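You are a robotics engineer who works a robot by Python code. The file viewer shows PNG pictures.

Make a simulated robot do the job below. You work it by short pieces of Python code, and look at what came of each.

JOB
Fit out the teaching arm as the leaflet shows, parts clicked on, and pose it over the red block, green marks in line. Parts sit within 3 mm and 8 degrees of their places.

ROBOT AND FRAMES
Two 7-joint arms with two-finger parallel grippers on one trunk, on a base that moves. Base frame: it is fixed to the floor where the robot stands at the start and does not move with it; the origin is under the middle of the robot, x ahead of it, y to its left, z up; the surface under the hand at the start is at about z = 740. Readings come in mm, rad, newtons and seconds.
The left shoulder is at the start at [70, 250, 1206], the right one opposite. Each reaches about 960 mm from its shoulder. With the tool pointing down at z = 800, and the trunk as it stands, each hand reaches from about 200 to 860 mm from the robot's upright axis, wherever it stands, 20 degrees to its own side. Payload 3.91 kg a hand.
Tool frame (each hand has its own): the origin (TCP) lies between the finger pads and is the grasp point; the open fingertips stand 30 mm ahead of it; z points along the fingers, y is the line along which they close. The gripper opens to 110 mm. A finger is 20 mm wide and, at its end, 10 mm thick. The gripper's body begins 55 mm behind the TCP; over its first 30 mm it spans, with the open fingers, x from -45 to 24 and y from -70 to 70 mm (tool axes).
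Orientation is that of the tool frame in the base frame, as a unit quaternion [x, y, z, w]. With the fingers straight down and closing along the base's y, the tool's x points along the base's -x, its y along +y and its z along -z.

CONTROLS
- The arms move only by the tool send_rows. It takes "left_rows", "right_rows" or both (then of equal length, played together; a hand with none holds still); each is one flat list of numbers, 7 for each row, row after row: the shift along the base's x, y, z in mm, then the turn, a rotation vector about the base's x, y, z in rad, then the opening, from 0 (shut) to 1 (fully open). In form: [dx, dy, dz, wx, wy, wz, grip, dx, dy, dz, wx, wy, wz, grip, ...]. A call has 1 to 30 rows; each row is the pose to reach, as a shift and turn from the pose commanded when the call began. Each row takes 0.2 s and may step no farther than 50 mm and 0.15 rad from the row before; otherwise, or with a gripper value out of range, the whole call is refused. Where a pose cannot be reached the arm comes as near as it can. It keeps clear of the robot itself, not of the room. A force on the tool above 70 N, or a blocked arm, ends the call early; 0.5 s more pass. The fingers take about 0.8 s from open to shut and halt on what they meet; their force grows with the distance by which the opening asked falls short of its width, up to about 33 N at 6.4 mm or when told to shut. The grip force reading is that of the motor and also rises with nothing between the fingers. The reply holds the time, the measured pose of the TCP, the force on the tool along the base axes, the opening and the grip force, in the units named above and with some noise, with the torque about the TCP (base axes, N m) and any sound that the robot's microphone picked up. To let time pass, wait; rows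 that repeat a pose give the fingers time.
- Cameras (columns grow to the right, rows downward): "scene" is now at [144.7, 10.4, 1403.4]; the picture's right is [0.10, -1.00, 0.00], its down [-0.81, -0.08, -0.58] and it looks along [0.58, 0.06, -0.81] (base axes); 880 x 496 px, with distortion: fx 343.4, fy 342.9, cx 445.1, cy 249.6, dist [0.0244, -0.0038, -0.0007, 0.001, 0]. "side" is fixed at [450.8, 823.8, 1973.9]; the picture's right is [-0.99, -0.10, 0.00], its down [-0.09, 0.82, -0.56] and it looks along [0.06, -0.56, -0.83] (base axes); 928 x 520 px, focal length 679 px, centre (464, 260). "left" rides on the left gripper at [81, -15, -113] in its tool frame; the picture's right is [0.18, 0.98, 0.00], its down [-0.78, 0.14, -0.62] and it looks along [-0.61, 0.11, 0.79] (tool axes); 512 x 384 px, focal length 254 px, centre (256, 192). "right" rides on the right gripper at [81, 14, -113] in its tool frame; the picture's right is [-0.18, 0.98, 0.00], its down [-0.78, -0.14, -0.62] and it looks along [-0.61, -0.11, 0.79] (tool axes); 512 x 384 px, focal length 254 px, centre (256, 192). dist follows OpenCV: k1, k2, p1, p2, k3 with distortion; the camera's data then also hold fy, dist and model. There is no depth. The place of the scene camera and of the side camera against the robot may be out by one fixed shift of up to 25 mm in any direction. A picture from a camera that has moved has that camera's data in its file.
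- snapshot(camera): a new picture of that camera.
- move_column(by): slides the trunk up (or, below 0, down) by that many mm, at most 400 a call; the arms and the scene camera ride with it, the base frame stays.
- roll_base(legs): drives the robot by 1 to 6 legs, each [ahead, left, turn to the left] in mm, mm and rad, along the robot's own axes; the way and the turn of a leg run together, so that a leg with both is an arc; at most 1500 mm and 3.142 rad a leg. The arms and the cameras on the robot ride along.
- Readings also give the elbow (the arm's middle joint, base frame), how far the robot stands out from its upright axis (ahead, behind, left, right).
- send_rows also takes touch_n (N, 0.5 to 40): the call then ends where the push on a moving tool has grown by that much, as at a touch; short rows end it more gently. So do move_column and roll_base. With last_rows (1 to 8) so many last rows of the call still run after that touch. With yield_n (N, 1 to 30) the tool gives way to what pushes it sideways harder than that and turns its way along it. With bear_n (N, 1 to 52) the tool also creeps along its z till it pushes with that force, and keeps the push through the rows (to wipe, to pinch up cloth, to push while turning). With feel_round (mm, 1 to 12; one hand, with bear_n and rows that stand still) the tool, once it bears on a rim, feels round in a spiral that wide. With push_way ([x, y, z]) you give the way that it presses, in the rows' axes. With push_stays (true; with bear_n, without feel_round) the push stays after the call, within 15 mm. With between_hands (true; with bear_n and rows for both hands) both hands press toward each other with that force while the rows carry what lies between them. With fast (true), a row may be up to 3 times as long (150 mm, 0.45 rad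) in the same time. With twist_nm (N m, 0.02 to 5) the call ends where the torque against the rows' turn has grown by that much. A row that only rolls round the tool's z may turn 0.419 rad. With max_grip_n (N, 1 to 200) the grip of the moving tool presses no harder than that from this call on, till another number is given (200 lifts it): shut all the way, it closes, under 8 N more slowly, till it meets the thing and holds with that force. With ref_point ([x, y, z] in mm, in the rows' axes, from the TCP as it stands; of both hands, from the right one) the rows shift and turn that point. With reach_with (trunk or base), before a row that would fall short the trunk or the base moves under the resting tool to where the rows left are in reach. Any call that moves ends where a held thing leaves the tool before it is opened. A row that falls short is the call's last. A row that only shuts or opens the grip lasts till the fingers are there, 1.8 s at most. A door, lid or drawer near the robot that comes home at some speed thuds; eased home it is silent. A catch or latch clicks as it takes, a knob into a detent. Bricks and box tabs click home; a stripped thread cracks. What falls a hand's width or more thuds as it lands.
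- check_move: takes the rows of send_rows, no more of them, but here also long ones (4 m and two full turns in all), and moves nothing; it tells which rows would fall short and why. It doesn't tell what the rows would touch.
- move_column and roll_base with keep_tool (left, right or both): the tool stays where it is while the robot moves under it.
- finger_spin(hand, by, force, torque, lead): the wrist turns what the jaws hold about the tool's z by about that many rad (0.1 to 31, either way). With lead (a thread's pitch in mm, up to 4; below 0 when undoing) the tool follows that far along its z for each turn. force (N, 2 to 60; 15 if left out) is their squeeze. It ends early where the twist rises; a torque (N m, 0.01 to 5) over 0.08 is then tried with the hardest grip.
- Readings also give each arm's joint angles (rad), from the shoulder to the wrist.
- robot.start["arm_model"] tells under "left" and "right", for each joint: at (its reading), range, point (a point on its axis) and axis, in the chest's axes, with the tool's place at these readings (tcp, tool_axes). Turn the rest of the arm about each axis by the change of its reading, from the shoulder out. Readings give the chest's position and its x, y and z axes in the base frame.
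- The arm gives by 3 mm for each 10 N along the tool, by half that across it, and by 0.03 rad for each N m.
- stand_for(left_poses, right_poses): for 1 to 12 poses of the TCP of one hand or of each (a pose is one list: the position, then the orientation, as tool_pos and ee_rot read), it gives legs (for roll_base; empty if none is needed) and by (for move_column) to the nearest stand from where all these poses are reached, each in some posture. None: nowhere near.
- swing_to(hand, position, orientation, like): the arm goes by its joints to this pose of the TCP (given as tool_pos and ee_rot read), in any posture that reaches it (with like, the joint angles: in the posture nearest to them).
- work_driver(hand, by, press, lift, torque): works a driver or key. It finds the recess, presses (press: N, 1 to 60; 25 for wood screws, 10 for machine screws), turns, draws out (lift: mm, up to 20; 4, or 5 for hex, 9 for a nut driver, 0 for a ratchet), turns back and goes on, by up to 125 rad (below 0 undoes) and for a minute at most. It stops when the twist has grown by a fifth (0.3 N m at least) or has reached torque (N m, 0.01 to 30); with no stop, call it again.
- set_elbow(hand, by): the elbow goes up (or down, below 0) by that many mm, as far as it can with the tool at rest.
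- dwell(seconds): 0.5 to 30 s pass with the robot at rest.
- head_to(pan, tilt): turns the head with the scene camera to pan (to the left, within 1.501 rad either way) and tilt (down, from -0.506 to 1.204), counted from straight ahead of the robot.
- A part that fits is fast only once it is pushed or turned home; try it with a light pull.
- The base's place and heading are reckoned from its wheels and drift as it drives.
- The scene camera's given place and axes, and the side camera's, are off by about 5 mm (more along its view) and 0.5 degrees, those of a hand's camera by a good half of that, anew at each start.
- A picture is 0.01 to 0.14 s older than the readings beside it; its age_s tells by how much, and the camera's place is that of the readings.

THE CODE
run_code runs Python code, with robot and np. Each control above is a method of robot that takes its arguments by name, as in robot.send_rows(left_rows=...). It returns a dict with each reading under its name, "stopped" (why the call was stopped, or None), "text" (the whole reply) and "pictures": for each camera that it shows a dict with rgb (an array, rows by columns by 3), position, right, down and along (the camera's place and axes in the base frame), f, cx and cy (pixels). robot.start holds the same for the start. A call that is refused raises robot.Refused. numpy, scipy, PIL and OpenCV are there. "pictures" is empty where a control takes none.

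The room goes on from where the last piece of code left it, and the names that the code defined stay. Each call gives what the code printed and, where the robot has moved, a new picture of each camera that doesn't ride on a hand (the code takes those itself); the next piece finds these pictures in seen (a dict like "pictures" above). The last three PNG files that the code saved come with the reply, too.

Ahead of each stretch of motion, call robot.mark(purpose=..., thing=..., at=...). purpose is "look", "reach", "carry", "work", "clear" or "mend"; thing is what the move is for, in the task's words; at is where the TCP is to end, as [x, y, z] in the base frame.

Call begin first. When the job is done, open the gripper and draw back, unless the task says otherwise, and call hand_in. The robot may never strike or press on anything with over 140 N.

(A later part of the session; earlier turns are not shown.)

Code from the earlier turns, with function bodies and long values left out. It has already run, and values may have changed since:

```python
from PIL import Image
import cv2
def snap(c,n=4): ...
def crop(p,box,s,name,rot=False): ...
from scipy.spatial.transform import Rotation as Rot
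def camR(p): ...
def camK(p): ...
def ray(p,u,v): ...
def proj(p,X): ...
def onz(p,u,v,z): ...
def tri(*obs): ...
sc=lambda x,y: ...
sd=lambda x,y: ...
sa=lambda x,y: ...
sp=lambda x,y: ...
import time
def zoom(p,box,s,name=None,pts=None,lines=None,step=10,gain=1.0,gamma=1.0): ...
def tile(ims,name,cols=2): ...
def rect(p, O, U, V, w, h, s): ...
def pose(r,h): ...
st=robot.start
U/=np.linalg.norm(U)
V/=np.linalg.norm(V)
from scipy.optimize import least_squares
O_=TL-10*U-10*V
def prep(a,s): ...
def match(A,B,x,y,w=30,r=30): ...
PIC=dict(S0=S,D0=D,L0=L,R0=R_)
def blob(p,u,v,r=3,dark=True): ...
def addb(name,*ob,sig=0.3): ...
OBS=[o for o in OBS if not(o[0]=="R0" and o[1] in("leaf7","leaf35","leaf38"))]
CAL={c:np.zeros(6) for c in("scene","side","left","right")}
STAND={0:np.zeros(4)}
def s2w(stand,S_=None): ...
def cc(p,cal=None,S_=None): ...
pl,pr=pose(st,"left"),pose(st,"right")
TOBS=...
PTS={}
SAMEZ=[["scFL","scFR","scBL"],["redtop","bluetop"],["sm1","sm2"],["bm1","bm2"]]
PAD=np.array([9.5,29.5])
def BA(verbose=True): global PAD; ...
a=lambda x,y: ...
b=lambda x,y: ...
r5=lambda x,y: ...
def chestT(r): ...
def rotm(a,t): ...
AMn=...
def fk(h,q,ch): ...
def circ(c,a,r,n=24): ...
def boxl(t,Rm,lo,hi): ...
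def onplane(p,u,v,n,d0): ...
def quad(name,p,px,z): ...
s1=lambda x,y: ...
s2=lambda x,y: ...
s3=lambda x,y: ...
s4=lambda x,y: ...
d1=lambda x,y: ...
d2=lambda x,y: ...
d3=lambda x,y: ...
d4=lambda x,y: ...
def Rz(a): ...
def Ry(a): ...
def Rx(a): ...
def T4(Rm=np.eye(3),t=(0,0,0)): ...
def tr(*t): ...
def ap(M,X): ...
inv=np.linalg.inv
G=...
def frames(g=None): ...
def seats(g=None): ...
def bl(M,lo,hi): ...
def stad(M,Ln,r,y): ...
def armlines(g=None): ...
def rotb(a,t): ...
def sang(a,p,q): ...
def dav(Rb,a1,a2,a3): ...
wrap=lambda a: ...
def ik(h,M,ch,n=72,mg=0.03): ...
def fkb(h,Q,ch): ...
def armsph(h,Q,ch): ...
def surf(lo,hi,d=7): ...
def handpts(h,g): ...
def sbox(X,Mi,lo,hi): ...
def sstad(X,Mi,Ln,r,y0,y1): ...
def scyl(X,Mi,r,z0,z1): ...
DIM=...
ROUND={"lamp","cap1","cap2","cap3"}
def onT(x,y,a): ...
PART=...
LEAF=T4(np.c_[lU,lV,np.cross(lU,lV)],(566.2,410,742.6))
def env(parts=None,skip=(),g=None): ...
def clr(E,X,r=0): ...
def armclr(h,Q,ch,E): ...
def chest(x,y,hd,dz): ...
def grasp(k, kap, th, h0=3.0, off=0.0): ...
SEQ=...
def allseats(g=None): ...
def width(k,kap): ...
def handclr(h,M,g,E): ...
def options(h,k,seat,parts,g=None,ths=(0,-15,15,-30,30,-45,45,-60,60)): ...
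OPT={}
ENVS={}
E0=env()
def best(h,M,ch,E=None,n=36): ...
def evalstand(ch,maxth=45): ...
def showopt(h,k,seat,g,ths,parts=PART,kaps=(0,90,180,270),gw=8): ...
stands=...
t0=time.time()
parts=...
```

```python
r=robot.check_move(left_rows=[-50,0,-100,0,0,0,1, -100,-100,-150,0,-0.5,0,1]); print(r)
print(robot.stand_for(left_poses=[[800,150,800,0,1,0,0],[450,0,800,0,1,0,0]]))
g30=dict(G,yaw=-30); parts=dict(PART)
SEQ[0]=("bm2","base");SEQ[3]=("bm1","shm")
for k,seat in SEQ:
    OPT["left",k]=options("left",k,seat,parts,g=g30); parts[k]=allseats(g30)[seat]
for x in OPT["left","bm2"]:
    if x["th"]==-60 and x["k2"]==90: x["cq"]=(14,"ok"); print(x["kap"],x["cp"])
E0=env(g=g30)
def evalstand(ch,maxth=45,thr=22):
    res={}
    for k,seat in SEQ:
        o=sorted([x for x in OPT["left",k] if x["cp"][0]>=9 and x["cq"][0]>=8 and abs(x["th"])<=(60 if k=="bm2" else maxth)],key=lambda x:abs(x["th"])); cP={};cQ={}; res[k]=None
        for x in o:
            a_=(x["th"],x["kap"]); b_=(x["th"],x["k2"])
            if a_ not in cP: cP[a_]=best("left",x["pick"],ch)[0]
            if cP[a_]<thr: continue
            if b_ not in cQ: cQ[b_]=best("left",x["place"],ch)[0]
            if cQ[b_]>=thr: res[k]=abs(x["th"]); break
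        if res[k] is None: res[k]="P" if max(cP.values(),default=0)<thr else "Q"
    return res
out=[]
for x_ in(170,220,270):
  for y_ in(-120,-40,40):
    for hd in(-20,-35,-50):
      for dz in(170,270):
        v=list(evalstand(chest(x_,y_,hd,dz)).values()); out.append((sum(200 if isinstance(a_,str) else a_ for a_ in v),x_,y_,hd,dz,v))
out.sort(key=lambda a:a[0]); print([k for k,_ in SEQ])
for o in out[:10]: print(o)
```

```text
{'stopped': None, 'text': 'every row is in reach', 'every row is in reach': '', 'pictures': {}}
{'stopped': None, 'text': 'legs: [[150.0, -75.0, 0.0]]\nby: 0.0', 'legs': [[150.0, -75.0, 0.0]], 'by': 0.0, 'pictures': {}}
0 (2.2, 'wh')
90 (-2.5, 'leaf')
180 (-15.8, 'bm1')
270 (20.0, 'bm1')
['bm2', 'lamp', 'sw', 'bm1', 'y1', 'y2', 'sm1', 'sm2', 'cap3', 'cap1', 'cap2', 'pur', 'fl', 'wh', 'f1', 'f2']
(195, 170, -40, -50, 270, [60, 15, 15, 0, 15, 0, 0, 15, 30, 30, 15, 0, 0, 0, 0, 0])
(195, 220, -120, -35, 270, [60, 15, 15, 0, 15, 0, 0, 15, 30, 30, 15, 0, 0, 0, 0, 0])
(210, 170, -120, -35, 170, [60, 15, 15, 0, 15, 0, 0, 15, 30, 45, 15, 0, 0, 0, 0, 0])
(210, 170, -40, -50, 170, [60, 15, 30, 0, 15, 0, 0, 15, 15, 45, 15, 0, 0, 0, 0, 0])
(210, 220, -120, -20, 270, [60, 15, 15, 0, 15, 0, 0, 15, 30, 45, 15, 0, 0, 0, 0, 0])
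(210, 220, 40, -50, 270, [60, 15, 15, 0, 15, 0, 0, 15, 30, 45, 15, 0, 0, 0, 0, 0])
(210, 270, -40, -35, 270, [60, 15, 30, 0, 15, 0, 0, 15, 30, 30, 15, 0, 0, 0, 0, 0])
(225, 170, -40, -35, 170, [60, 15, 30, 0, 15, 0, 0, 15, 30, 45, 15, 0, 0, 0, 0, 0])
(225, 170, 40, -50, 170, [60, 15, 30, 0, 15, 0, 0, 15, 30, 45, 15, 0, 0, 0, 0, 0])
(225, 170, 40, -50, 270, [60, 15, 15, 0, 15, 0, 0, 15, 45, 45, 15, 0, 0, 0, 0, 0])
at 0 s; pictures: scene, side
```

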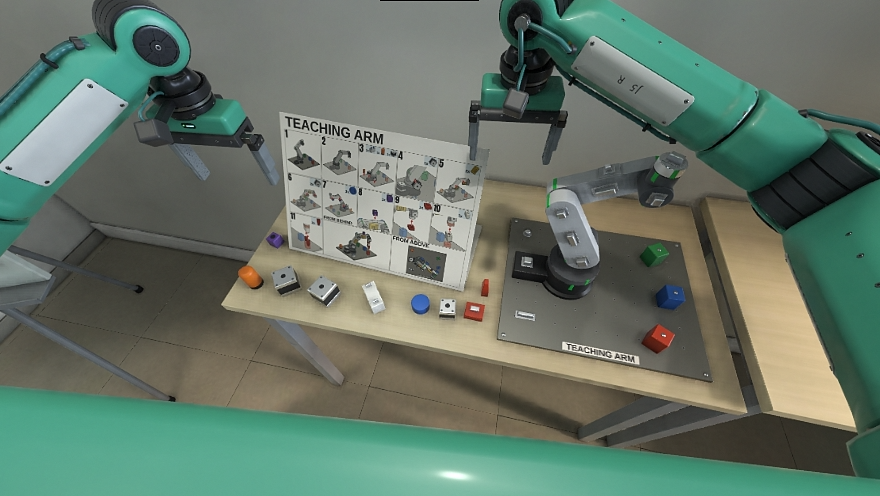

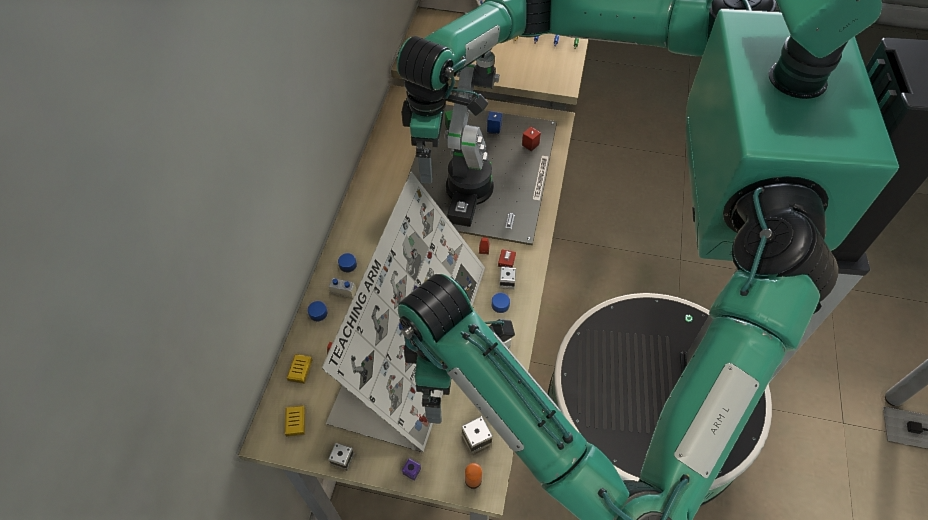

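```python
from scipy.spatial.transform import Slerp
cur=dict(robot.start); stand=0; LOG=[]
def Wm():
    Rz_,t=s2w(stand); return T4(Rz_,t)
def tool(h,r=None):
    t,Rm=pose(r or cur,h); return Wm()@T4(Rm,t)
def chestW(r=None):
    c,Rm=chestT(r or cur); M=Wm()@T4(Rot.from_matrix(Rm).as_matrix(),c); return M[:3,3],M[:3,:3]
def upd(r,show=True,hs=("left","right")):
    global cur
    cur=dict(cur); cur.update({k:v for k,v in r.items() if k!="pictures"}); LOG.append(cur)
    if show:
        known=set(robot.start)|{"text"}
        print("t",r.get("time_s"),"stopped:",r["stopped"],{k:v for k,v in r.items() if k not in known})
        for h in hs:
            if h+"_tool_pos" in r: print(" ",h,tool(h)[:3,3],"F",r[h+"_wrist_force"],"T",r[h+"_torque"],"w",r[h+"_grip_width"],r[h+"_grip_force"],"q",np.round(r[h+"_joint angles"],2).tolist(),"el",r[h+"_elbow"])
    return r
def mark(purpose,thing,M):
    p=M[:3,3] if np.ndim(M)==2 else np.array(M,float); robot.mark(purpose=purpose,thing=thing,at=[round(float(x),1) for x in ap(inv(Wm()),p)])
def lerp(A,B,s):
    rv=Rot.from_matrix(B[:3,:3]@A[:3,:3].T).as_rotvec(); return T4(Rot.from_rotvec(rv*s).as_matrix()@A[:3,:3],A[:3,3]+(B[:3,3]-A[:3,3])*s)
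def dist(A,B): return np.linalg.norm(A[:3,3]-B[:3,3]),Rot.from_matrix(B[:3,:3]@A[:3,:3].T).magnitude()
def dense(W,blend=40):
    out=[W[0]]; prev=W[0]
    for i in range(1,len(W)):
        if i<len(W)-1:
            ln=lambda A,B:max(dist(A,B)[0],dist(A,B)[1]*200,1e-6)
            a=lerp(W[i],W[i-1],min(.5,blend/ln(W[i],W[i-1]))); b=lerp(W[i],W[i+1],min(.5,blend/ln(W[i],W[i+1])))
            out+=[lerp(prev,a,s) for s in np.linspace(0,1,21)[1:]]+[lerp(lerp(a,W[i],s),lerp(W[i],b,s),s) for s in np.linspace(0,1,13)[1:]]; prev=b
        else: out+=[lerp(prev,W[i],s) for s in np.linspace(0,1,21)[1:]]
    return out
def timed(W,v=42,w=.13,blend=40,n=None):
    Dn=dense(W,blend); c=np.r_[0,np.cumsum([max(d/v,a/w)+1e-9 for d,a in(dist(A,B) for A,B in zip(Dn,Dn[1:]))])]
    if n is None: n=max(2,int(np.ceil(c[-1]+1.8)))
    sp=np.ones(n); 
    if n>=4: sp[0]=.45; sp[-1]=.25; sp[-2]=.65; sp[1]=min(sp[1],.85)
    s=np.cumsum(sp)/sp.sum()*c[-1]; out=[]
    for x in s:
        i=min(np.searchsorted(c,x),len(c)-1); i=max(i,1); out.append(lerp(Dn[i-1],Dn[i],np.clip((x-c[i-1])/(c[i]-c[i-1]),0,1)))
    return out
def torows(M0,Ms,gs):
    Wi=inv(Wm()); A=Wi@M0; rows=[]; gs=np.broadcast_to(gs,(len(Ms),))
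    for M,g in zip(Ms,gs):
        B=Wi@M; rows+=[*(B[:3,3]-A[:3,3]),*Rot.from_matrix(B[:3,:3]@A[:3,:3].T).as_rotvec(),float(np.clip(g/110,0,1))]
    return [float(x) for x in rows]
GRIP=dict(left=110.,right=110.)
def play(paths,show=True,**kw):
    # paths: hand -> (poses, openings in mm)
    n=max(len(p[0]) for p in paths.values()); M0={h:tool(h) for h in paths}; full={}
    for h,(Ms,gs) in paths.items():
        gs=list(np.broadcast_to(GRIP[h] if gs is None else gs,(len(Ms),))); full[h]=(list(Ms)+[Ms[-1]]*(n-len(Ms)),gs+[gs[-1]]*(n-len(Ms)))
    for i in range(0,n,30):
        r=robot.send_rows(**{h+"_rows":torows(M0[h],Ms[i:i+30],gs[i:i+30]) for h,(Ms,gs) in full.items()},**kw)
        for h,(Ms,gs) in full.items(): M0[h]=Ms[i:i+30][-1]; GRIP[h]=gs[i:i+30][-1]
        upd(r,show and (i+30>=n or bool(r["stopped"])),tuple(paths))
        if r["stopped"]: break
    if show:
        for h in paths: d=dist(tool(h),full[h][0][-1]); print("  err",h,tool(h)[:3,3]-full[h][0][-1][:3,3],round(np.degrees(d[1]),2))
    return r
def take(name,c,n=4):
    p=snap(c,n); p["cam"]=c; p["stand"]=stand; p["tl"]=tool("left"); p["tr"]=tool("right"); p["raw"]={h:pose(cur,h) for h in("left","right")}; PIC[name]=p; return cc(p)
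robot.mark(purpose="reach",thing="teaching arm",at=cur["right_tool_pos"])
r=upd(robot.move_column(by=270,keep_tool="both")); print(r["chest position"],r["chest axes"],r["robot x, y, heading"])
```

```text
t 4.5 stopped: None {}
  left [ 533.3  382.8 1026.9] F [0.1, -0.5, 0.1] T [0.02, -0.01, 0.02] w 109.9 0.1 q [0.53, 0.93, -0.82, 1.69, 1.01, -1.47, 0.56] el [208.4, 563.0, 1266.9]
  right [ 605.7  -60.9 1042.9] F [0.2, 0.6, 0.2] T [0.0, 0.0, -0.01] w 110.3 0.1 q [1.03, 0.35, -1.39, 1.41, -2.07, 1.48, -2.1] el [396.2, -369.5, 1280.5]
[6.1, 0.7, 1473.8] [[1.0, 0.0, -0.0037], [0.0, 1.0, -0.0011], [0.0037, 0.0011, 1.0]] [-4.2, -2.5, 0.003]
at 4 s; pictures: scene, side
```

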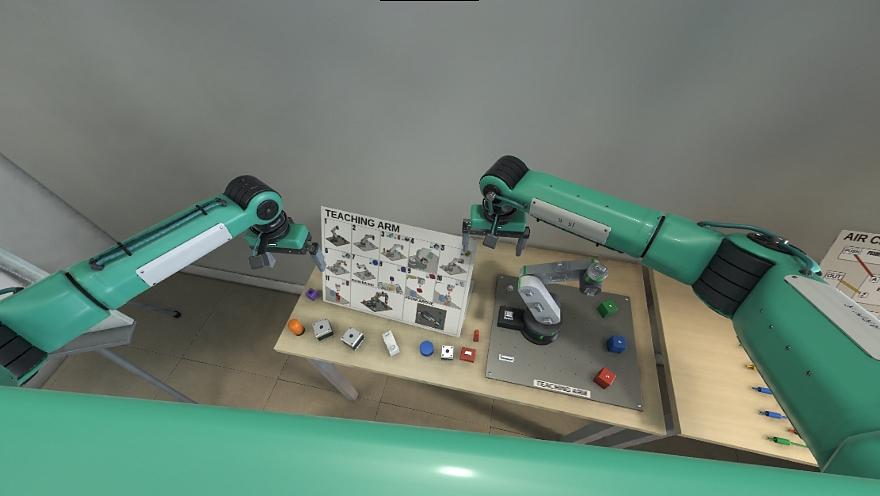

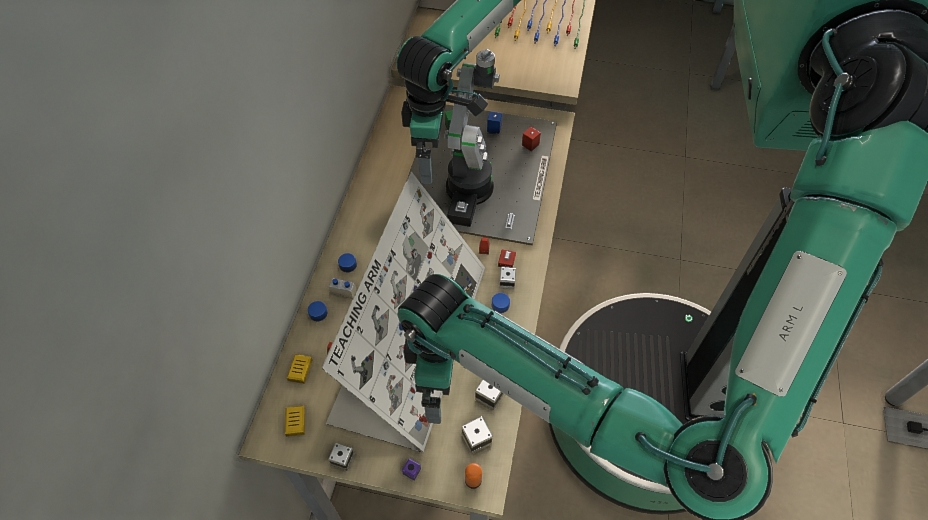

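```python
def simq(h,q0,Ms,chs,wt=None,kn=0.,qr=None):
    q=np.array(q0,float); out=[]; rng=AMn[h]["rng"]; bad=0
    if isinstance(chs,tuple): chs=[chs]*len(Ms)
    for M,ch in zip(Ms,chs):
        for it in range(12):
            t,Rm,Ps,As=fk(h,q,ch); e=np.r_[(M[:3,3]-t)/1000,Rot.from_matrix(M[:3,:3]@Rm.T).as_rotvec()*.3]
            if np.abs(e).max()<2e-4: break
            J=np.r_[np.cross(As,t-Ps).T/1000,As.T*.3]; w=np.ones(7) if wt is None else np.array(wt,float)
            for _ in range(3):
                dq=w*(J.T@np.linalg.solve((J*w)@J.T+1e-5*np.eye(6),e)); lim=((q+dq>rng[:,1]-.02)|(q+dq<rng[:,0]+.02))&(w>1e-4)
                if not lim.any(): break
                w=np.where(lim,1e-5,w)
            q=np.clip(q+dq*min(1,.08/np.abs(dq).max()),rng[:,0]+.01,rng[:,1]-.01)
        bad=max(bad,np.abs(e).max()*1000); out.append(q.copy())
    return np.array(out),bad
c0=chestT(st)
for h in("left","right"):
    q,b_=simq(h,st[h+"_joint angles"],[tool(h)]*20,[(c0[0]+[0,0,z],c0[1]) for z in np.linspace(0,268,20)]); print(q[-1].round(2).tolist(),np.round(cur[h+"_joint angles"],2).tolist())
def chk(h,W,g,E,q0=None,ch=None,held=None,blend=40,verbose=True):
    ch=ch or chestW(); Dn=dense(W,blend)[::2]+[W[-1]]; Q,bad=simq(h,cur[h+"_joint angles"] if q0 is None else q0,Dn,ch)
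    gs=np.broadcast_to(g,(2,)); gs=np.linspace(gs[0],gs[1],len(Dn))
    cf=min((clr(E,ap(M,handpts(h,round(g_/4)*4)[0]))+(i,) for i,(M,g_) in enumerate(zip(Dn,gs)))); cb=min((clr(E,ap(M,handpts(h,round(g_/4)*4)[1]))+(i,) for i,(M,g_) in enumerate(zip(Dn,gs))))
    d,ds=armclr(h,Q,ch,E); rng=AMn[h]["rng"]; mg=np.minimum(Q-rng[:,0],rng[:,1]-Q).min(0)
    chd=None if held is None else min((clr(E,ap(M,held))+(i,) for i,M in enumerate(Dn)))
    if verbose: print(h,"n",len(Dn),"fingers",cf,"body",cb,"held",chd,"arm",round(d.min()),d.argmin(),"self",round(ds.min()),"lim",round(mg.min(),2),mg.argmin()+1,"miss",round(bad,1),"q",Q[-1].round(2).tolist(),"el",fk(h,Q[-1],ch)[2][3])
    return Q
def down(az,th=0,t=(0,0,0)): return T4(Rz(az)@np.diag([1.,-1,-1])@Ry(-th),t)
F=frames(); Mg=F["sh"]@down(180,0,(-69.4-3,-1,121.6+13+30)); print(Mg[:3,3])
Mh=tr(0,0,35)@Mg
Qr=chk("right",[tool("right"),lerp(tool("right"),Mh,.5)@tr(0,0,-12),Mh],(110,80),env())
Mp=PART["bm2"]@grasp("bm2",270,-60,h0=12); print(np.round(Mp,2))
Ml=tr(0,0,45)@Mp@tr(0,0,-40)
Ql=chk("left",[tool("left"),Ml],(110,60),env())
```

```text
[0.54, 0.92, -0.82, 1.67, 1.01, -1.47, 0.55] [0.53, 0.93, -0.82, 1.69, 1.01, -1.47, 0.56]
[1.03, 0.34, -1.39, 1.39, -2.07, 1.47, -2.12] [1.03, 0.35, -1.39, 1.41, -2.07, 1.48, -2.1]
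[ 553.9 -153.8 1020.8]
right n 28 fingers (19.5, 'fo', 26) body (63.1, 'wr', 26) held None arm 98 26 self 233 lim 0.38 6 miss 0.0 q [0.79, 0.56, -1.1, 1.69, -2.21, 1.63, -0.51] el [ 326.6 -446.3 1235.5]
[[  0.5  -0.4   0.8 447.4]
 [ -0.2  -0.9  -0.4 291.4]
 [  0.9   0.   -0.5 775.7]
 [  0.    0.    0.    1. ]]
left n 12 fingers (38.1, 'bm2', 11) body (85.4, 'bm1', 10) held None arm 183 10 self 219 lim 0.54 6 miss 0.0 q [-0.38, 0.43, -0.15, 1.51, 1.77, -0.28, 1.59] el [ -46.5  412.7 1128. ]
at 4 s; pictures: none, as the robot has not moved
```

```python
take("S1","scene");take("D1","side")
mark("reach","teaching arm",Mh)
pr_=timed([tool("right"),lerp(tool("right"),Mh,.5)@tr(0,0,-12),Mh]); pl_=timed([tool("left"),Ml])
def ramp(a,b,n): return list(np.linspace(a,b,n+1)[1:])
play(dict(right=(pr_,ramp(110,80,len(pr_))),left=(pl_,ramp(110,60,len(pl_)))))
L2=take("L2","left");R2=take("R2","right");S2=take("S2","scene");D2=take("D2","side")
def partlines(k,M,col=(255,0,255)):
    d=DIM[k]
    if k in ROUND: return [(circ(ap(M,[0,0,z]),M[:3,2],d[0]/2,36),col) for z in(0,d[2])]
    return [(q,col) for q in bl(M,(-d[0]/2,-d[1]/2,0),(d[0]/2,d[1]/2,d[2]))]
allp=lambda:sum((partlines(k,M) for k,M in PART.items()),[])
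zoom(L2,(0,0,512,300),3,"a.png",lines=allp(),step=20)
zoom(R2,(0,0,512,300),3,"b.png",lines=armlines(),step=20)
```

```text
t 10.2 stopped: None {"left joints allow a turn about the tool's z of": [4.538, -2.269], "right joints allow a turn about the tool's z of": [4.014, -2.618]}
  right [ 552.3 -154.8 1058.2] F [-0.1, 0.1, 0.0] T [0.02, 0.01, 0.0] w 80.1 0.1 q [0.8, 0.57, -1.12, 1.7, -2.2, 1.62, -0.49] el [325.1, -448.7, 1239.6]
  left [414.4 306.8 842.1] F [0.3, 0.9, 0.3] T [-0.02, 0.01, -0.02] w 60.1 0.0 q [-0.39, 0.43, -0.15, 1.52, 1.74, -0.29, 1.61] el [-51.1, 412.4, 1129.2]
  err right [-1.6 -1.   2.4] 0.38
  err left [-1.9  0.2  1.4] 0.32
at 10 s; pictures: scene, side, a.png, b.png
```

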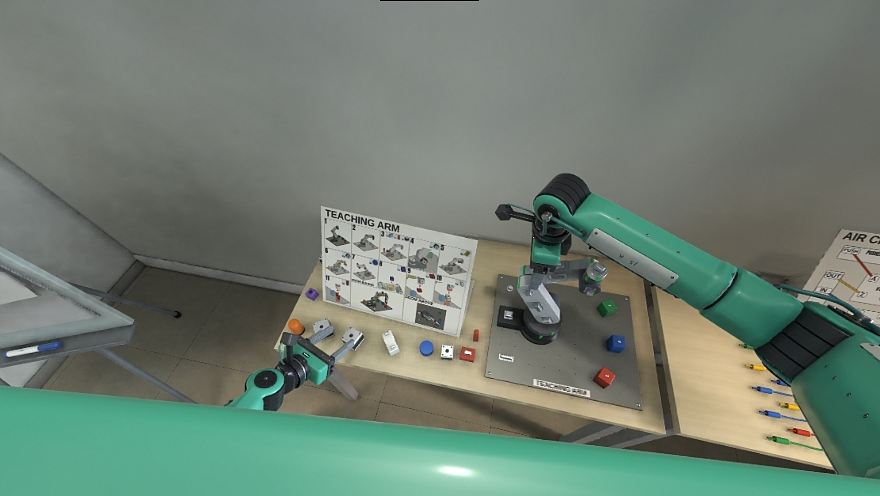

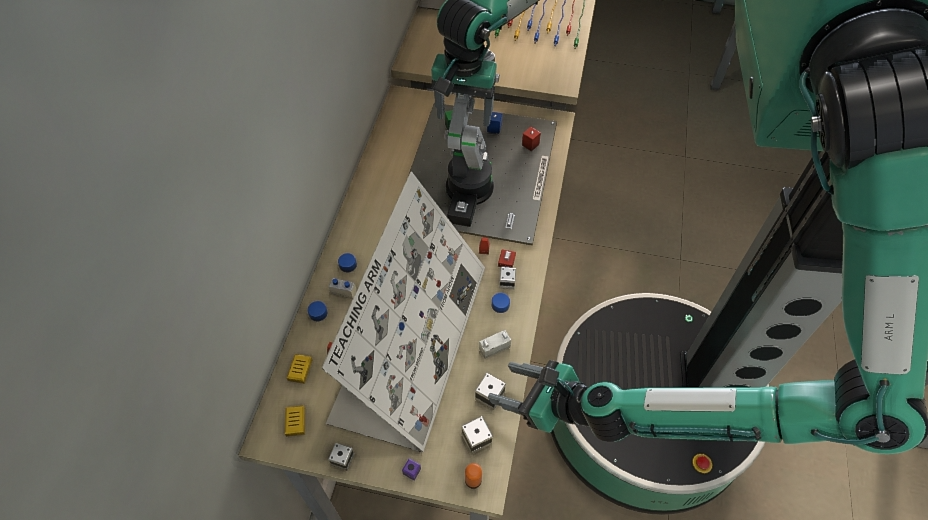

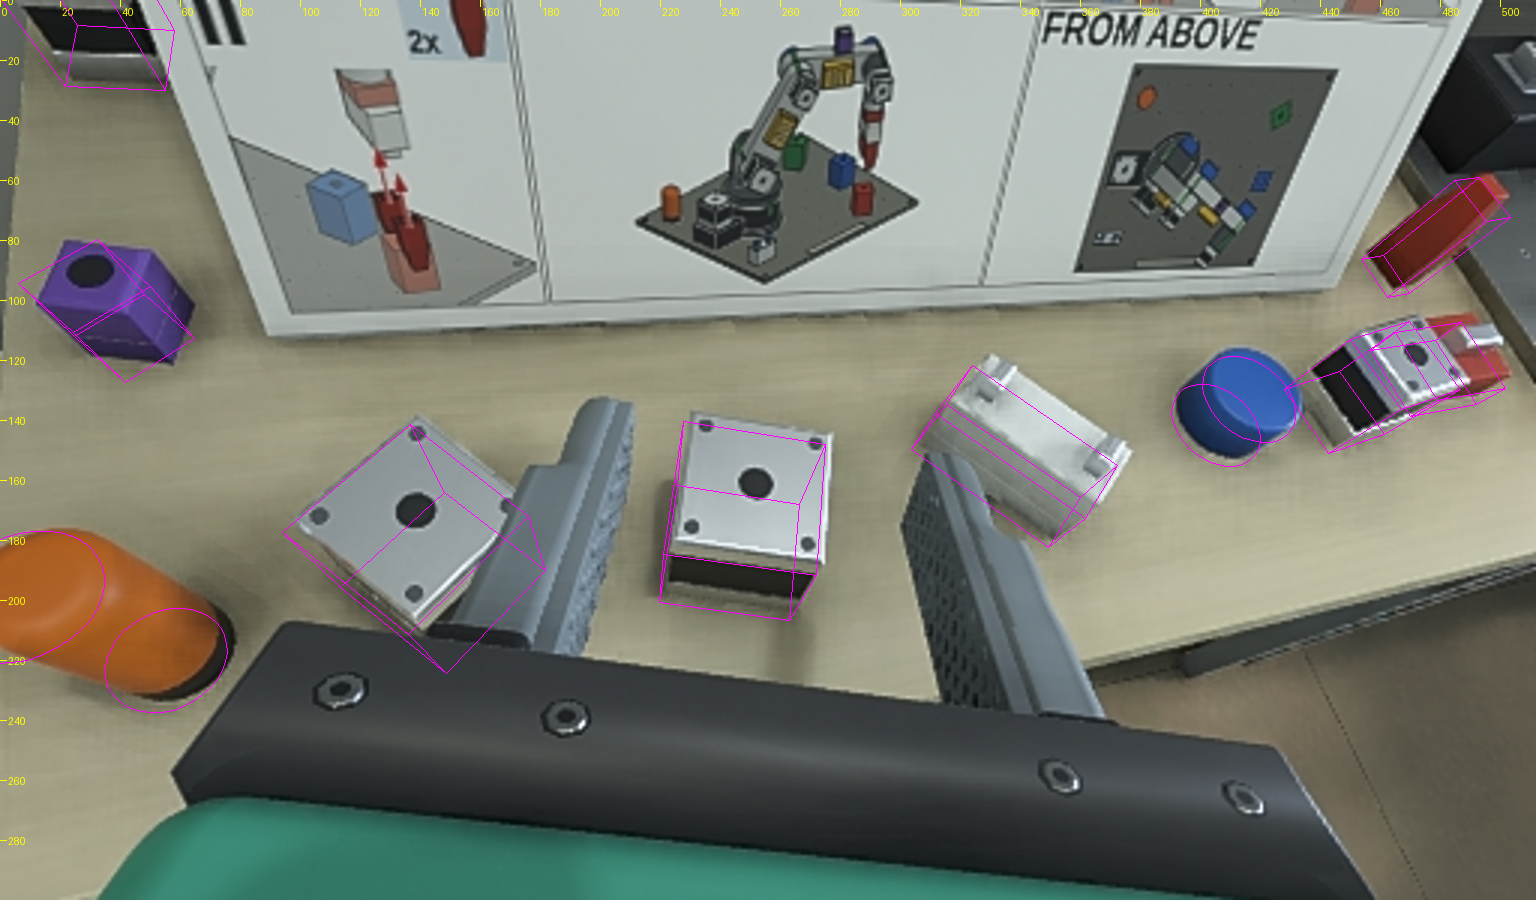

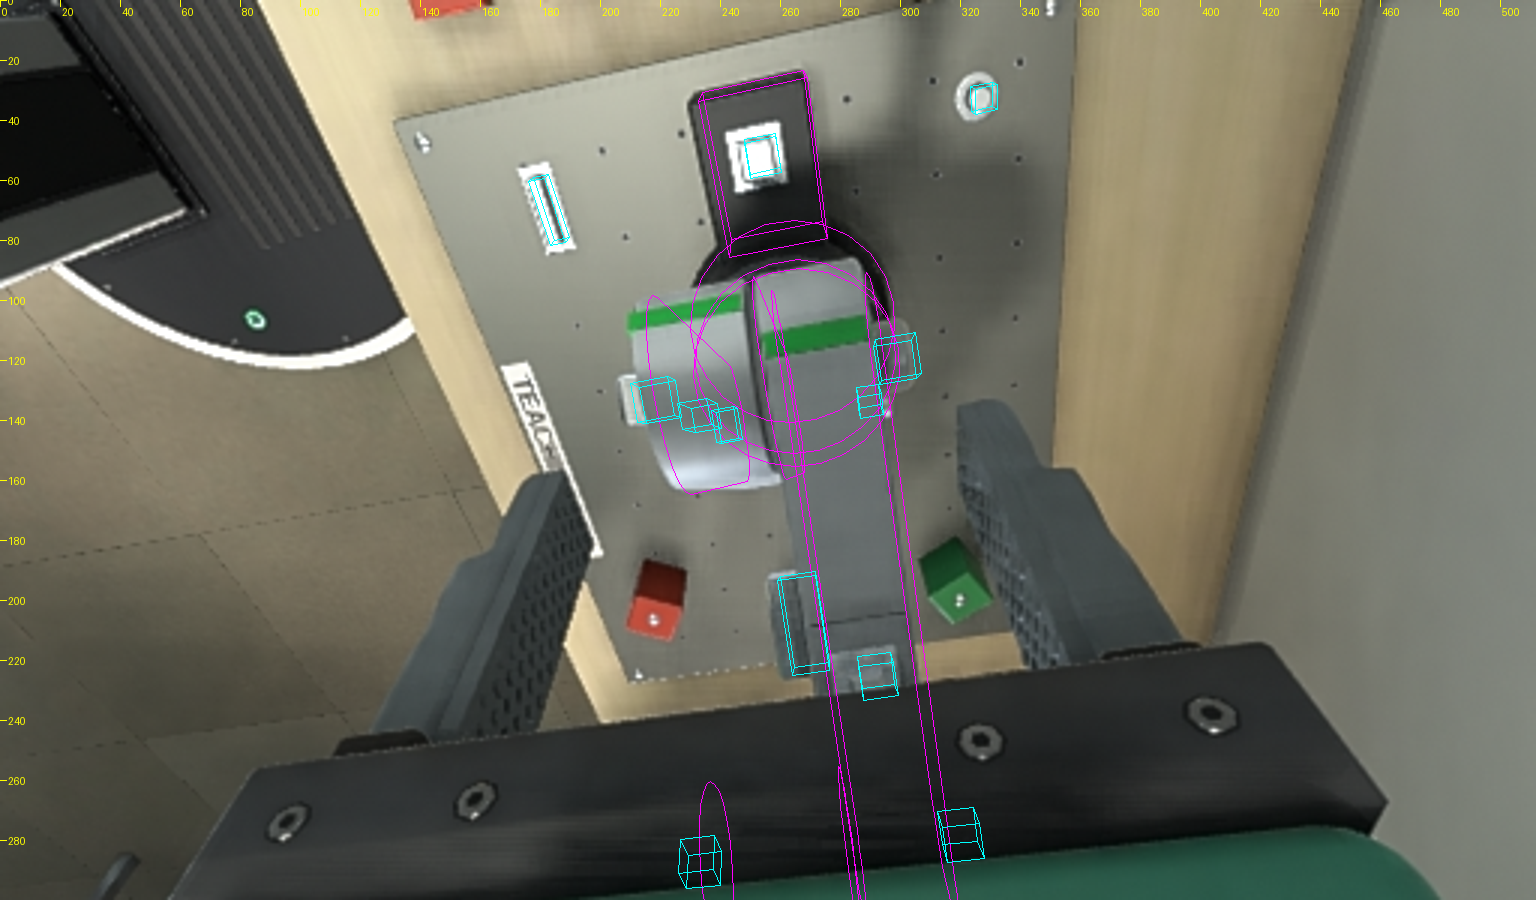

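```python
def snap(c,n=4):
    ps=[robot.snapshot(camera=c)["pictures"][c] for i in range(n)]; p=dict(ps[-1])
    p["rgb"]=np.clip(np.mean([q["rgb"] for q in ps],0)+.5,0,255).astype(np.uint8)
    for k in("position","right","down","along"): p[k]=np.mean([q[k] for q in ps],0)
    p["sd"]=np.std([q["position"] for q in ps],0); return p
L2=take("L2","left",8);R2=take("R2","right",8); print(L2["sd"],R2["sd"])
Pi=inv(frames()["plate"])
for p,pts in((R2,[(602,151),(625,237),(681,133),(700,221),(847,99),(856,191),(933,80),(936,174),(939,257),(1020,62),(1018,158),(1017,243),(1016,318),(577,325)]),):
    print([ap(Pi,onz(p,*blob(p,x/3,y/3,2.5),745.5))[:2].round(1).tolist() for x,y in pts])
im=Image.fromarray(rect(L2,ap(LEAF,[0,105,0]),LEAF[:3,0],-LEAF[:3,1],420,105,4.5)); im.save("a.png")
```

```text
[0. 0. 0.] [0. 0. 0.]
[[-101.3, -77.8], [-60.8, -78.0], [-101.3, -38.0], [-60.9, -37.7], [-101.3, 42.2], [-61.0, 42.5], [-101.5, 82.6], [-61.5, 82.5], [-21.3, 82.6], [-101.5, 122.5], [-61.4, 122.8], [-21.4, 122.8], [18.6, 122.7], [-20.9, -117.8]]
at 10 s; pictures: a.png
```

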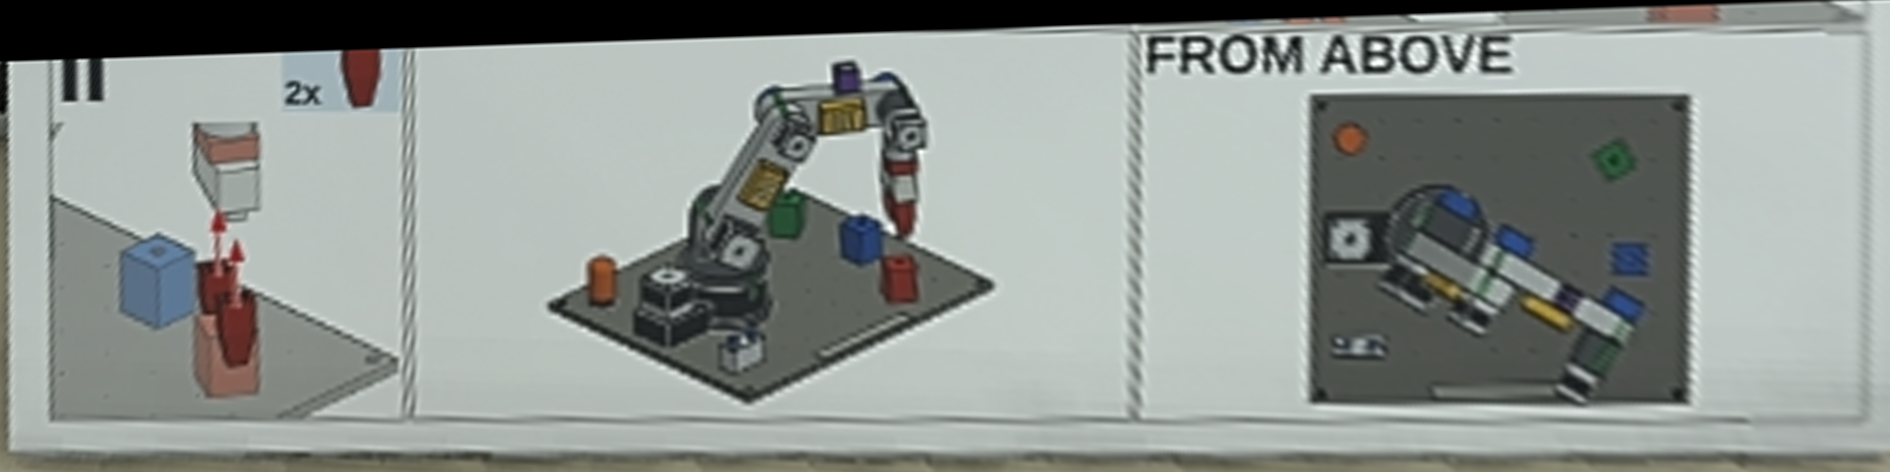

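```python
o=ap(frames()["plate"],[-1.3,2.3,0]); G.update(x0=o[0],y0=o[1])
GRID=[(i,j) for i in range(-100,241,40) for j in range(-160,121,40)]
def gridpt(n,g=None):
    g=G if g is None else g; _,i,j=n.split("_"); return np.array([g["x0"],g["y0"],g["zp"]])+Rz(g["psi"])@[float(i),float(j),0]
def findgrid(k,tol=3.,shift=(0,0)):
    p=cc(PIC[k]); g=p["rgb"].astype(np.float32).mean(2); H,W=g.shape; out=[]
    for i,j in GRID:
        X=gridpt(f"g_{i}_{j}"); z=(X-p["position"])@p["along"]
        if z<50: continue
        u,v=proj(p,X)[0]+shift; r=max(2.,1.3+1.8*p["f"]/z)
        m=int(r+tol+4)
        if not(m<u<W-m and m<v<H-m): continue
        n=int(np.ceil(tol)); sub=cv2.GaussianBlur(g[int(v)-n-2:int(v)+n+3,int(u)-n-2:int(u)+n+3],(0,0),.7)[2:-2,2:-2]; a,b=np.unravel_index(sub.argmin(),sub.shape)
        u1,v1=int(u)-n+b+.5,int(v)-n+a+.5
        yy,xx=np.mgrid[int(v1)-m+1:int(v1)+m,int(u1)-m+1:int(u1)+m]; yy=np.clip(yy,0,H-1);xx=np.clip(xx,0,W-1); rr=np.hypot(xx+.5-u1,yy+.5-v1); Wd=g[yy,xx]; ring=(rr>r)&(rr<r+2)
        A_=np.c_[np.ones(ring.sum()),xx[ring],yy[ring]]; co=np.linalg.lstsq(A_,Wd[ring],rcond=None)[0]; sd_=(Wd[ring]-A_@co).std(); bg=Wd[ring].mean(); con=bg-g[int(v1),int(u1)]
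        rgb=p["rgb"][yy,xx][ring].mean(0)
        if con>max(6*sd_,.13*bg) and np.ptp(rgb)<.22*bg+4:
            uu,vv=blob(p,u1,v1,r)
            if np.hypot(uu-u,vv-v)<tol: out.append((k,f"g_{i}_{j}",uu,vv,.25 if p["f"]/z>.7 else .4))
    return out
PICERR={}
def BA(verbose=True,keys=None):
    global PAD
    OB=[o for o in OBS if keys is None or o[0] in keys]
    names=sorted({o[1] for o in OB if not o[1].startswith("g_")}); gn=sorted({o[1] for o in OB if o[1].startswith("g_")}); gl=np.array([[float(t) for t in n.split("_")[1:]]+[0] for n in gn])
    for n in names:
        if n not in PTS:
            ob=[(cc(PIC[o[0]]),o[2],o[3]) for o in OB if o[1]==n]; PTS[n]=tri(*ob)[0] if len(ob)>1 else onz(*ob[0],780)
    cams=list(CAL); sts=[s for s in STAND if s!=0]; an=names+gn; ix={n:i for i,n in enumerate(an)}; byp={}
    for o in OB: byp.setdefault(o[0],[]).append(o)
    byp={k:(np.array([ix[o[1]] for o in v]),np.array([o[2:5] for o in v])) for k,v in byp.items()}
    leaf=[ix[n] for n in names if n.startswith("leaf")]; n0=24+4*len(sts); pk=list(byp); n1=n0+9+6*len(pk); sc6=np.array([1,1,1,1e-3,1e-3,1e-3])
    def un(x):
        cal={c:x[6*i:6*i+6]*sc6 for i,c in enumerate(cams)}
        S_={0:np.zeros(4)}; S_.update({s:x[24+4*i:28+4*i]*[1,1,1,1e-3] for i,s in enumerate(sts)})
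        pp=x[n0+5:n0+9]; return cal,S_,x[n0:n0+2],x[n0+2:n0+5],pp,{k:x[n0+9+6*i:n0+15+6*i]*sc6 for i,k in enumerate(pk)},np.r_[x[n1:].reshape(-1,3),gl@Rz(pp[3]).T+pp[:3]]
    def f(x,det=False):
        cal,S_,pad,pl_,pp,pe,X=un(x); r=[];dd={}
        for k,(ii,ob) in byp.items():
            c=PIC[k]["cam"]; e=proj(cc(PIC[k],{c:cal[c]+pe[k]},S_),X[ii])-ob[:,:2]; dd[k]=(e,[an[i] for i in ii]); r.append((e/ob[:,2:]).ravel())
            r.append(pe[k]/([1e-3]*3+[1e-6]*3 if c=="side" else [PN[0]]*3+[PN[1]]*3))
        te=[]
        for k,(t,Rm),(sx,y),u,v,s in TOBS:
            Rz_,tt=s2w(PIC[k]["stand"],S_); e=proj(cc(PIC[k],cal,S_),Rz_@(t+Rm@[sx*pad[0],y,pad[1]])+tt)[0]-[u,v]; r.append(e/s); te.append(e)
        for c in cams: r.append(cal[c]/(([2.5]*3+[.005]*3) if c in("left","right") else ([14]*3+[.008]*3)))
        for s in sts: r.append(S_[s]/[15,15,.5,.03])
        r.append((pad-[9.5,29.5])/1.0); a_,b_=pl_[:2]*1e-3
        r.append((X[leaf]@[np.cos(a_)*np.cos(b_),np.sin(a_)*np.cos(b_),np.sin(b_)]-pl_[2])/.1)
        for g in SAMEZ:
            z=np.array([X[ix[n],2] for n in g if n in ix]); r.append((z-z.mean())/.2)
        return (dd,te) if det else np.concatenate(r)
    Xl=np.array([PTS[an[i]] for i in leaf]); nr=np.linalg.svd(Xl-Xl.mean(0))[2][2]; nr*=np.sign(nr[0])
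    x0=np.r_[np.concatenate([CAL[c]/sc6 for c in cams]),np.concatenate([STAND[s]*[1,1,1,1e3] for s in sts]+[[]]),PAD,np.arctan2(nr[1],nr[0])*1e3,np.arcsin(nr[2])*1e3,Xl.mean(0)@nr,[G[k] for k in("x0","y0","zp","psi")],np.zeros(6*len(pk)),np.concatenate([PTS[n] for n in names])]
    s=least_squares(f,x0,loss="soft_l1",f_scale=2,max_nfev=15,x_scale="jac")
    cal,S_,PAD,pl_,pp,pe,X=un(s.x); CAL.update(cal); STAND.update(S_); PTS.update({n:X[ix[n]] for n in names}); G.update(zip(("x0","y0","zp","psi"),map(float,pp))); PICERR.update(pe)
    sd_=np.sqrt(np.diag(np.linalg.pinv(s.jac.T@s.jac)))
    if verbose:
        for i,c in enumerate(cams): print(c,s.x[6*i:6*i+6],"+-",sd_[6*i:6*i+6])
        for i,k in enumerate(sts): print("stand",k,s.x[24+4*i:28+4*i],"+-",sd_[24+4*i:28+4*i])
        dd,te=f(s.x,True); print("plate",np.round(pp,2).tolist(),sd_[n0+5:n0+9],"pad",PAD,"tool res",np.round(np.linalg.norm(te,axis=1),1))
        print({k:(len(e),round(float(np.sqrt((e**2).mean())),2),round(float(np.linalg.norm(pe[k][:3])),1),round(float(np.linalg.norm(pe[k][3:])*1e3),1)) for k,(e,_) in dd.items()},[(k,n,np.round(q,1).tolist()) for k,(e,nn) in dd.items() for q,n in zip(e,nn) if np.abs(q).max()>1.0])
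PN=(.3,.001)
for k in("S0","D0","R0","S2","D2","R2"):
    o=findgrid(k,2.); OBS+=o; print(k,len(o),end="; ")
def holes(k,part,pics):
    d={"b":16.,"s":11.}[part[0]]
    for k,sh,r in pics:
        p=cc(PIC[k])
        for i,(a_,b_) in enumerate([(0,0),(1,1),(1,-1),(-1,-1),(-1,1)]):
            u,v=proj(p,ap(PART[part],[a_*d,b_*d,DIM[part][2]]))[0]+sh
            if not(8<u<p["rgb"].shape[1]-8 and 8<v<p["rgb"].shape[0]-8) or (k,part,i) in SKIP: continue
            uu,vv=blob(p,u,v,r*(1.9 if i==0 else 1)); n=part+(f"_{i}" if i else "")
            if np.hypot(uu-u,vv-v)<2.5 and not any(o[0]==k and o[1]==n for o in OBS): OBS.append((k,n,uu,vv,.25))
SKIP=set()
print([proj(L2,ap(PART[k],[0,0,DIM[k][2]]))[0] for k in("bm1","bm2","sm1")])
```

```text
S0 22; D0 18; R0 9; S2 22; D2 20; R2 23; [array([136.4, 174.7]), array([249.5, 165.6]), array([468.5, 121.5])]
at 10 s; pictures: none, as the robot has not moved
```

```python
SKIP={("L2","bm1",1),("L2","bm1",2),("L2","bm1",3),("L2","bm1",4)}
holes(None,"bm2",[("L2",(2.3,-4.2),4.2),("S0",(0,0),2.2),("D1",(0,0),2.2)])
holes(None,"sm1",[("L2",(3.4,-3.2),3.),("S0",(0,0),2),("D2",(0,0),2)])
holes(None,"bm1",[("L2",(2.3,-4.6),5),("S0",(0,0),2.2),("D2",(0,0),2.2),("L0",(0,0),3.5)])
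holes(None,"sm2",[("D2",(0,0),2.2),("L0",(0,0),2.4)])
addb("pur",("L2",30,90.5,11,1),sig=.5)
addb("scFL",("R2",141,47.5,0,0),sig=.6); addb("redtop",("R2",218,206.7,0,0),sig=.5)
for g_ in SAMEZ[2:]: g_+=[a_+f"_{i}" for a_ in list(g_) for i in range(1,5)]
def leafobs(k,ref="S0",thr=.85):
    A=prep(rect(cc(PIC[ref]),O_,U,V,440,330,2),1.); p=cc(PIC[k]); Bi=rect(p,O_,U,V,440,330,2); B=prep(Bi,2. if p["cam"] in("left","right") else 1.); n=0
    for o in [o for o in OBS if o[0]==ref and o[1].startswith("leaf")]:
        X=onplane(cc(PIC[ref]),o[2],o[3],np.cross(U,V),np.cross(U,V)@O_); x,y=(X-O_)@U*2,(X-O_)@V*2; xi,yi=int(round(x)),int(round(y))
        if min(xi,yi)<27: continue
        m=match(A,B,xi,yi,w=26,r=25)
        if m and m[2]>thr and Bi[int(m[1])-26:int(m[1])+26,int(m[0])-26:int(m[0])+26].sum(2).min()>0:
            q=proj(p,O_+U*(m[0]+x-xi)/2+V*(m[1]+y-yi)/2)[0]; OBS.append((k,o[1],q[0],q[1],.5 if p["cam"] in("left","right") else .25)); n+=1
    return n
U=LEAF[:3,0].copy();V=-LEAF[:3,1];O_=ap(LEAF,[-10,312,0])
print(leafobs("L2"),leafobs("S2"),leafobs("D2"))
t0=time.time(); BA(); print(time.time()-t0)
for n in("bm1","bm2","sm1","sm2","pur","redtop","scFL"): print(n,PTS[n])
```

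```text
9 34 38
scene [10.8  7.3 -4.8 -5.9 -2.4  6.4] +- [1.  1.2 0.8 1.7 1.3 1.1]
side [ 0.7 -5.2 17.2  0.9 -0.4 -1.5] +- [1.8 1.4 1.4 1.1 1.3 1.3]
left [-0.2 -0.9 -1.6 -8.3 -3.  -0.7] +- [0.3 0.5 0.6 1.9 1.3 1.2]
right [-0.9  0.1  0.9  1.7  2.6  1.9] +- [0.4 0.5 0.6 1.5 1.6 1.2]
plate [551.42, -225.24, 747.86, -96.25] [0.5 0.4 0.8 0.1] pad [ 9.5 27.6] tool res [0.6 0.7 0.7 0.3 0.2 0.3 0.7 1.1 0.8 0.3 0.8 0.7 0.7 1.2 2.7 0.9 1.1]
{'S0': (84, 0.13, 0.1, 0.5), 'D0': (54, 0.14, 0.0, 0.0), 'L0': (29, 0.07, 0.3, 0.5), 'R0': (24, 0.08, 0.2, 1.3), 'S2': (56, 0.15, 0.1, 0.8), 'D2': (73, 0.14, 0.0, 0.0), 'R2': (25, 0.12, 0.5, 2.4), 'L2': (21, 0.1, 0.6, 2.3), 'D1': (3, 0.53, 0.0, 0.0)} [('D1', 'bm2', [-1.0, 0.8])]
13.315420150756836
bm1 [473.4 374.1 782.8]
bm2 [455.9 286.5 783. ]
sm1 [441.1  25.5 774.1]
sm2 [711.3 437.7 774.1]
pur [583.3 446.2 766.6]
redtop [ 411.6 -374.7  790.1]
scFL [401.4 -89.3 748.9]
at 10 s; pictures: none, as the robot has not moved
```

```python
r=robot.snapshot(camera="left"); print({k:v for k,v in r.items() if k!="pictures"})
for k,h in(("L0","left"),("L2","left"),("R0","right"),("R2","right")):
    t,Rm=pose(st,h) if k[1]=="0" else PIC[k]["raw"][h]; p=PIC[k]; print(k,np.round((p["position"]-t)@Rm,2).tolist(),np.round(Rot.from_matrix(Rm.T@camR(p)).as_rotvec(),4).tolist())
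print(cur["text"])
```

```text
{'stopped': None, 'text': 'taken', 'taken': ''}
L0 [80.03, -15.23, -112.91] [-0.5511, -0.4611, 1.3373]
L2 [82.4, -15.32, -112.36] [-0.5502, -0.4584, 1.336]
R0 [82.35, 16.07, -112.6] [-0.4871, -0.5792, 1.6795]
R2 [80.36, 14.75, -111.62] [-0.4801, -0.5777, 1.6763]
time_s: 10.2
left_tool_pos: [414.4, 306.8, 842.1]
left_ee_rot: [0.845, -0.196, 0.485, 0.113]
left_wrist_force: [0.3, 0.9, 0.3]
left_torque: [-0.02, 0.01, -0.02]
left_grip_width: 60.1
left_grip_force: 0.0
left_joint angles: [-0.391, 0.428, -0.147, 1.524, 1.745, -0.286, 1.611]
left_elbow: [-51.1, 412.4, 1129.2]
right_tool_pos: [552.3, -154.8, 1058.2]
right_ee_rot: [0.745, 0.667, 0.001, 0.003]
right_wrist_force: [-0.1, 0.1, 0.0]
right_torque: [0.02, 0.01, 0.0]
right_grip_width: 80.1
right_grip_force: 0.1
right_joint angles: [0.799, 0.569, -1.117, 1.703, -2.204, 1.623, -0.494]
right_elbow: [325.1, -448.7, 1239.6]
left joints allow a turn about the tool's z of: [4.538, -2.269]
right joints allow a turn about the tool's z of: [4.014, -2.618]
trunk travel left (down, up): [-911.0, 29.0]
robot x, y, heading: [-4.2, -2.5, 0.003]
stands out: [610.0, 290.0, 485.0, 533.0]
chest position: [3.2, 0.8, 1476.2]
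chest axes: [[1.0, 0.0, -0.0024], [0.0, 1.0, -0.0003], [0.0024, 0.0003, 1.0]]
head pan, tilt: [0.098, 0.946]
at 10 s; pictures: none, as the robot has not moved
```

```python
def mkmount(s):
    az=np.radians(10.22);pt=np.radians(38.1); al=np.array([-np.sin(pt)*np.cos(az),-s*np.sin(pt)*np.sin(az),np.cos(pt)]); rt=np.array([-s*np.sin(az),np.cos(az),0])
    return T4(np.c_[rt,np.cross(al,rt),al],(81,14.5*s,-112.7))
MOUNT=dict(left=mkmount(-1),right=mkmount(1)); TRAW={}; MSTAT=dict(left=[],right=[])
def pictool(p): return T4(camR(p),p["position"])@inv(MOUNT[p["cam"]])
def refresh(stat=True):
    for h in("left","right"):
        p=dict(robot.snapshot(camera=h)["pictures"][h]); p["cam"]=h; TRAW[h]=pictool(p)
        if stat: t,Rm=pose(cur,h); d=inv(TRAW[h])@T4(Rm,t); MSTAT[h].append(np.r_[d[:3,3],Rot.from_matrix(d[:3,:3]).as_rotvec()*1e3])
def tool(h): return Wm()@TRAW[h]
def upd(r,show=True,hs=("left","right")):
    global cur
    cur=dict(cur); cur.update({k:v for k,v in r.items() if k!="pictures"}); LOG.append(cur); refresh()
    if show:
        known=set(robot.start)|{"text"}
        print("t",r.get("time_s"),"stopped:",r["stopped"],{k:v for k,v in r.items() if k not in known and "allow a turn" not in k})
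        for h in hs:
            if h+"_tool_pos" in r: print(" ",h,tool(h)[:3,3],"F",r[h+"_wrist_force"],"T",r[h+"_torque"],"w",r[h+"_grip_width"],r[h+"_grip_force"],"q",np.round(r[h+"_joint angles"],2).tolist())
    return r
def take(name,c,n=4):
    p=snap(c,n); p["cam"]=c; p["stand"]=stand; p["T"]=dict(TRAW); p["w"]={h:cur[h+"_grip_width"] for h in TRAW}; PIC[name]=p; return cc(p)
refresh(); print(tool("left")[:3,3]-Ml[:3,3],tool("right")[:3,3]-Mh[:3,3])
tp=lambda k:(pictool(PIC[k])[:3,3],pictool(PIC[k])[:3,:3])
TOBS=[(o[0],tp("L0") if o[1] is pl else tp("R0"))+o[2:] for o in TOBS]
def fingerlines(M,g,col=(255,255,0)):
    ln=[]
    for s in(1,-1):
        y=np.array([0,10,10,15,15,0,0]); z=np.array([28,28,6,4,-45,-45,28])
        for x in(9.5,-9.5): ln.append((ap(M,np.c_[np.full(7,x),s*(g/2+y),z]),col))
        ln.append((ap(M,[[9.5,s*g/2,28],[-9.5,s*g/2,28]]),col))
    return ln
L2,R2=cc(PIC["L2"]),cc(PIC["R2"])
tile([zoom(L2,(135,120,225,225),6,lines=fingerlines(tool("left"),60.1)),zoom(L2,(285,140,375,245),6,lines=fingerlines(tool("left"),60.1)),zoom(R2,(120,145,210,250),6,lines=fingerlines(tool("right"),80.1),gamma=.7),zoom(R2,(310,120,400,225),6,lines=fingerlines(tool("right"),80.1),gamma=.7)],"a.png")
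```

```text
[-0.3  0.2  2.7] [-1.5 -1.3  1.1]
at 10 s; pictures: a.png
```

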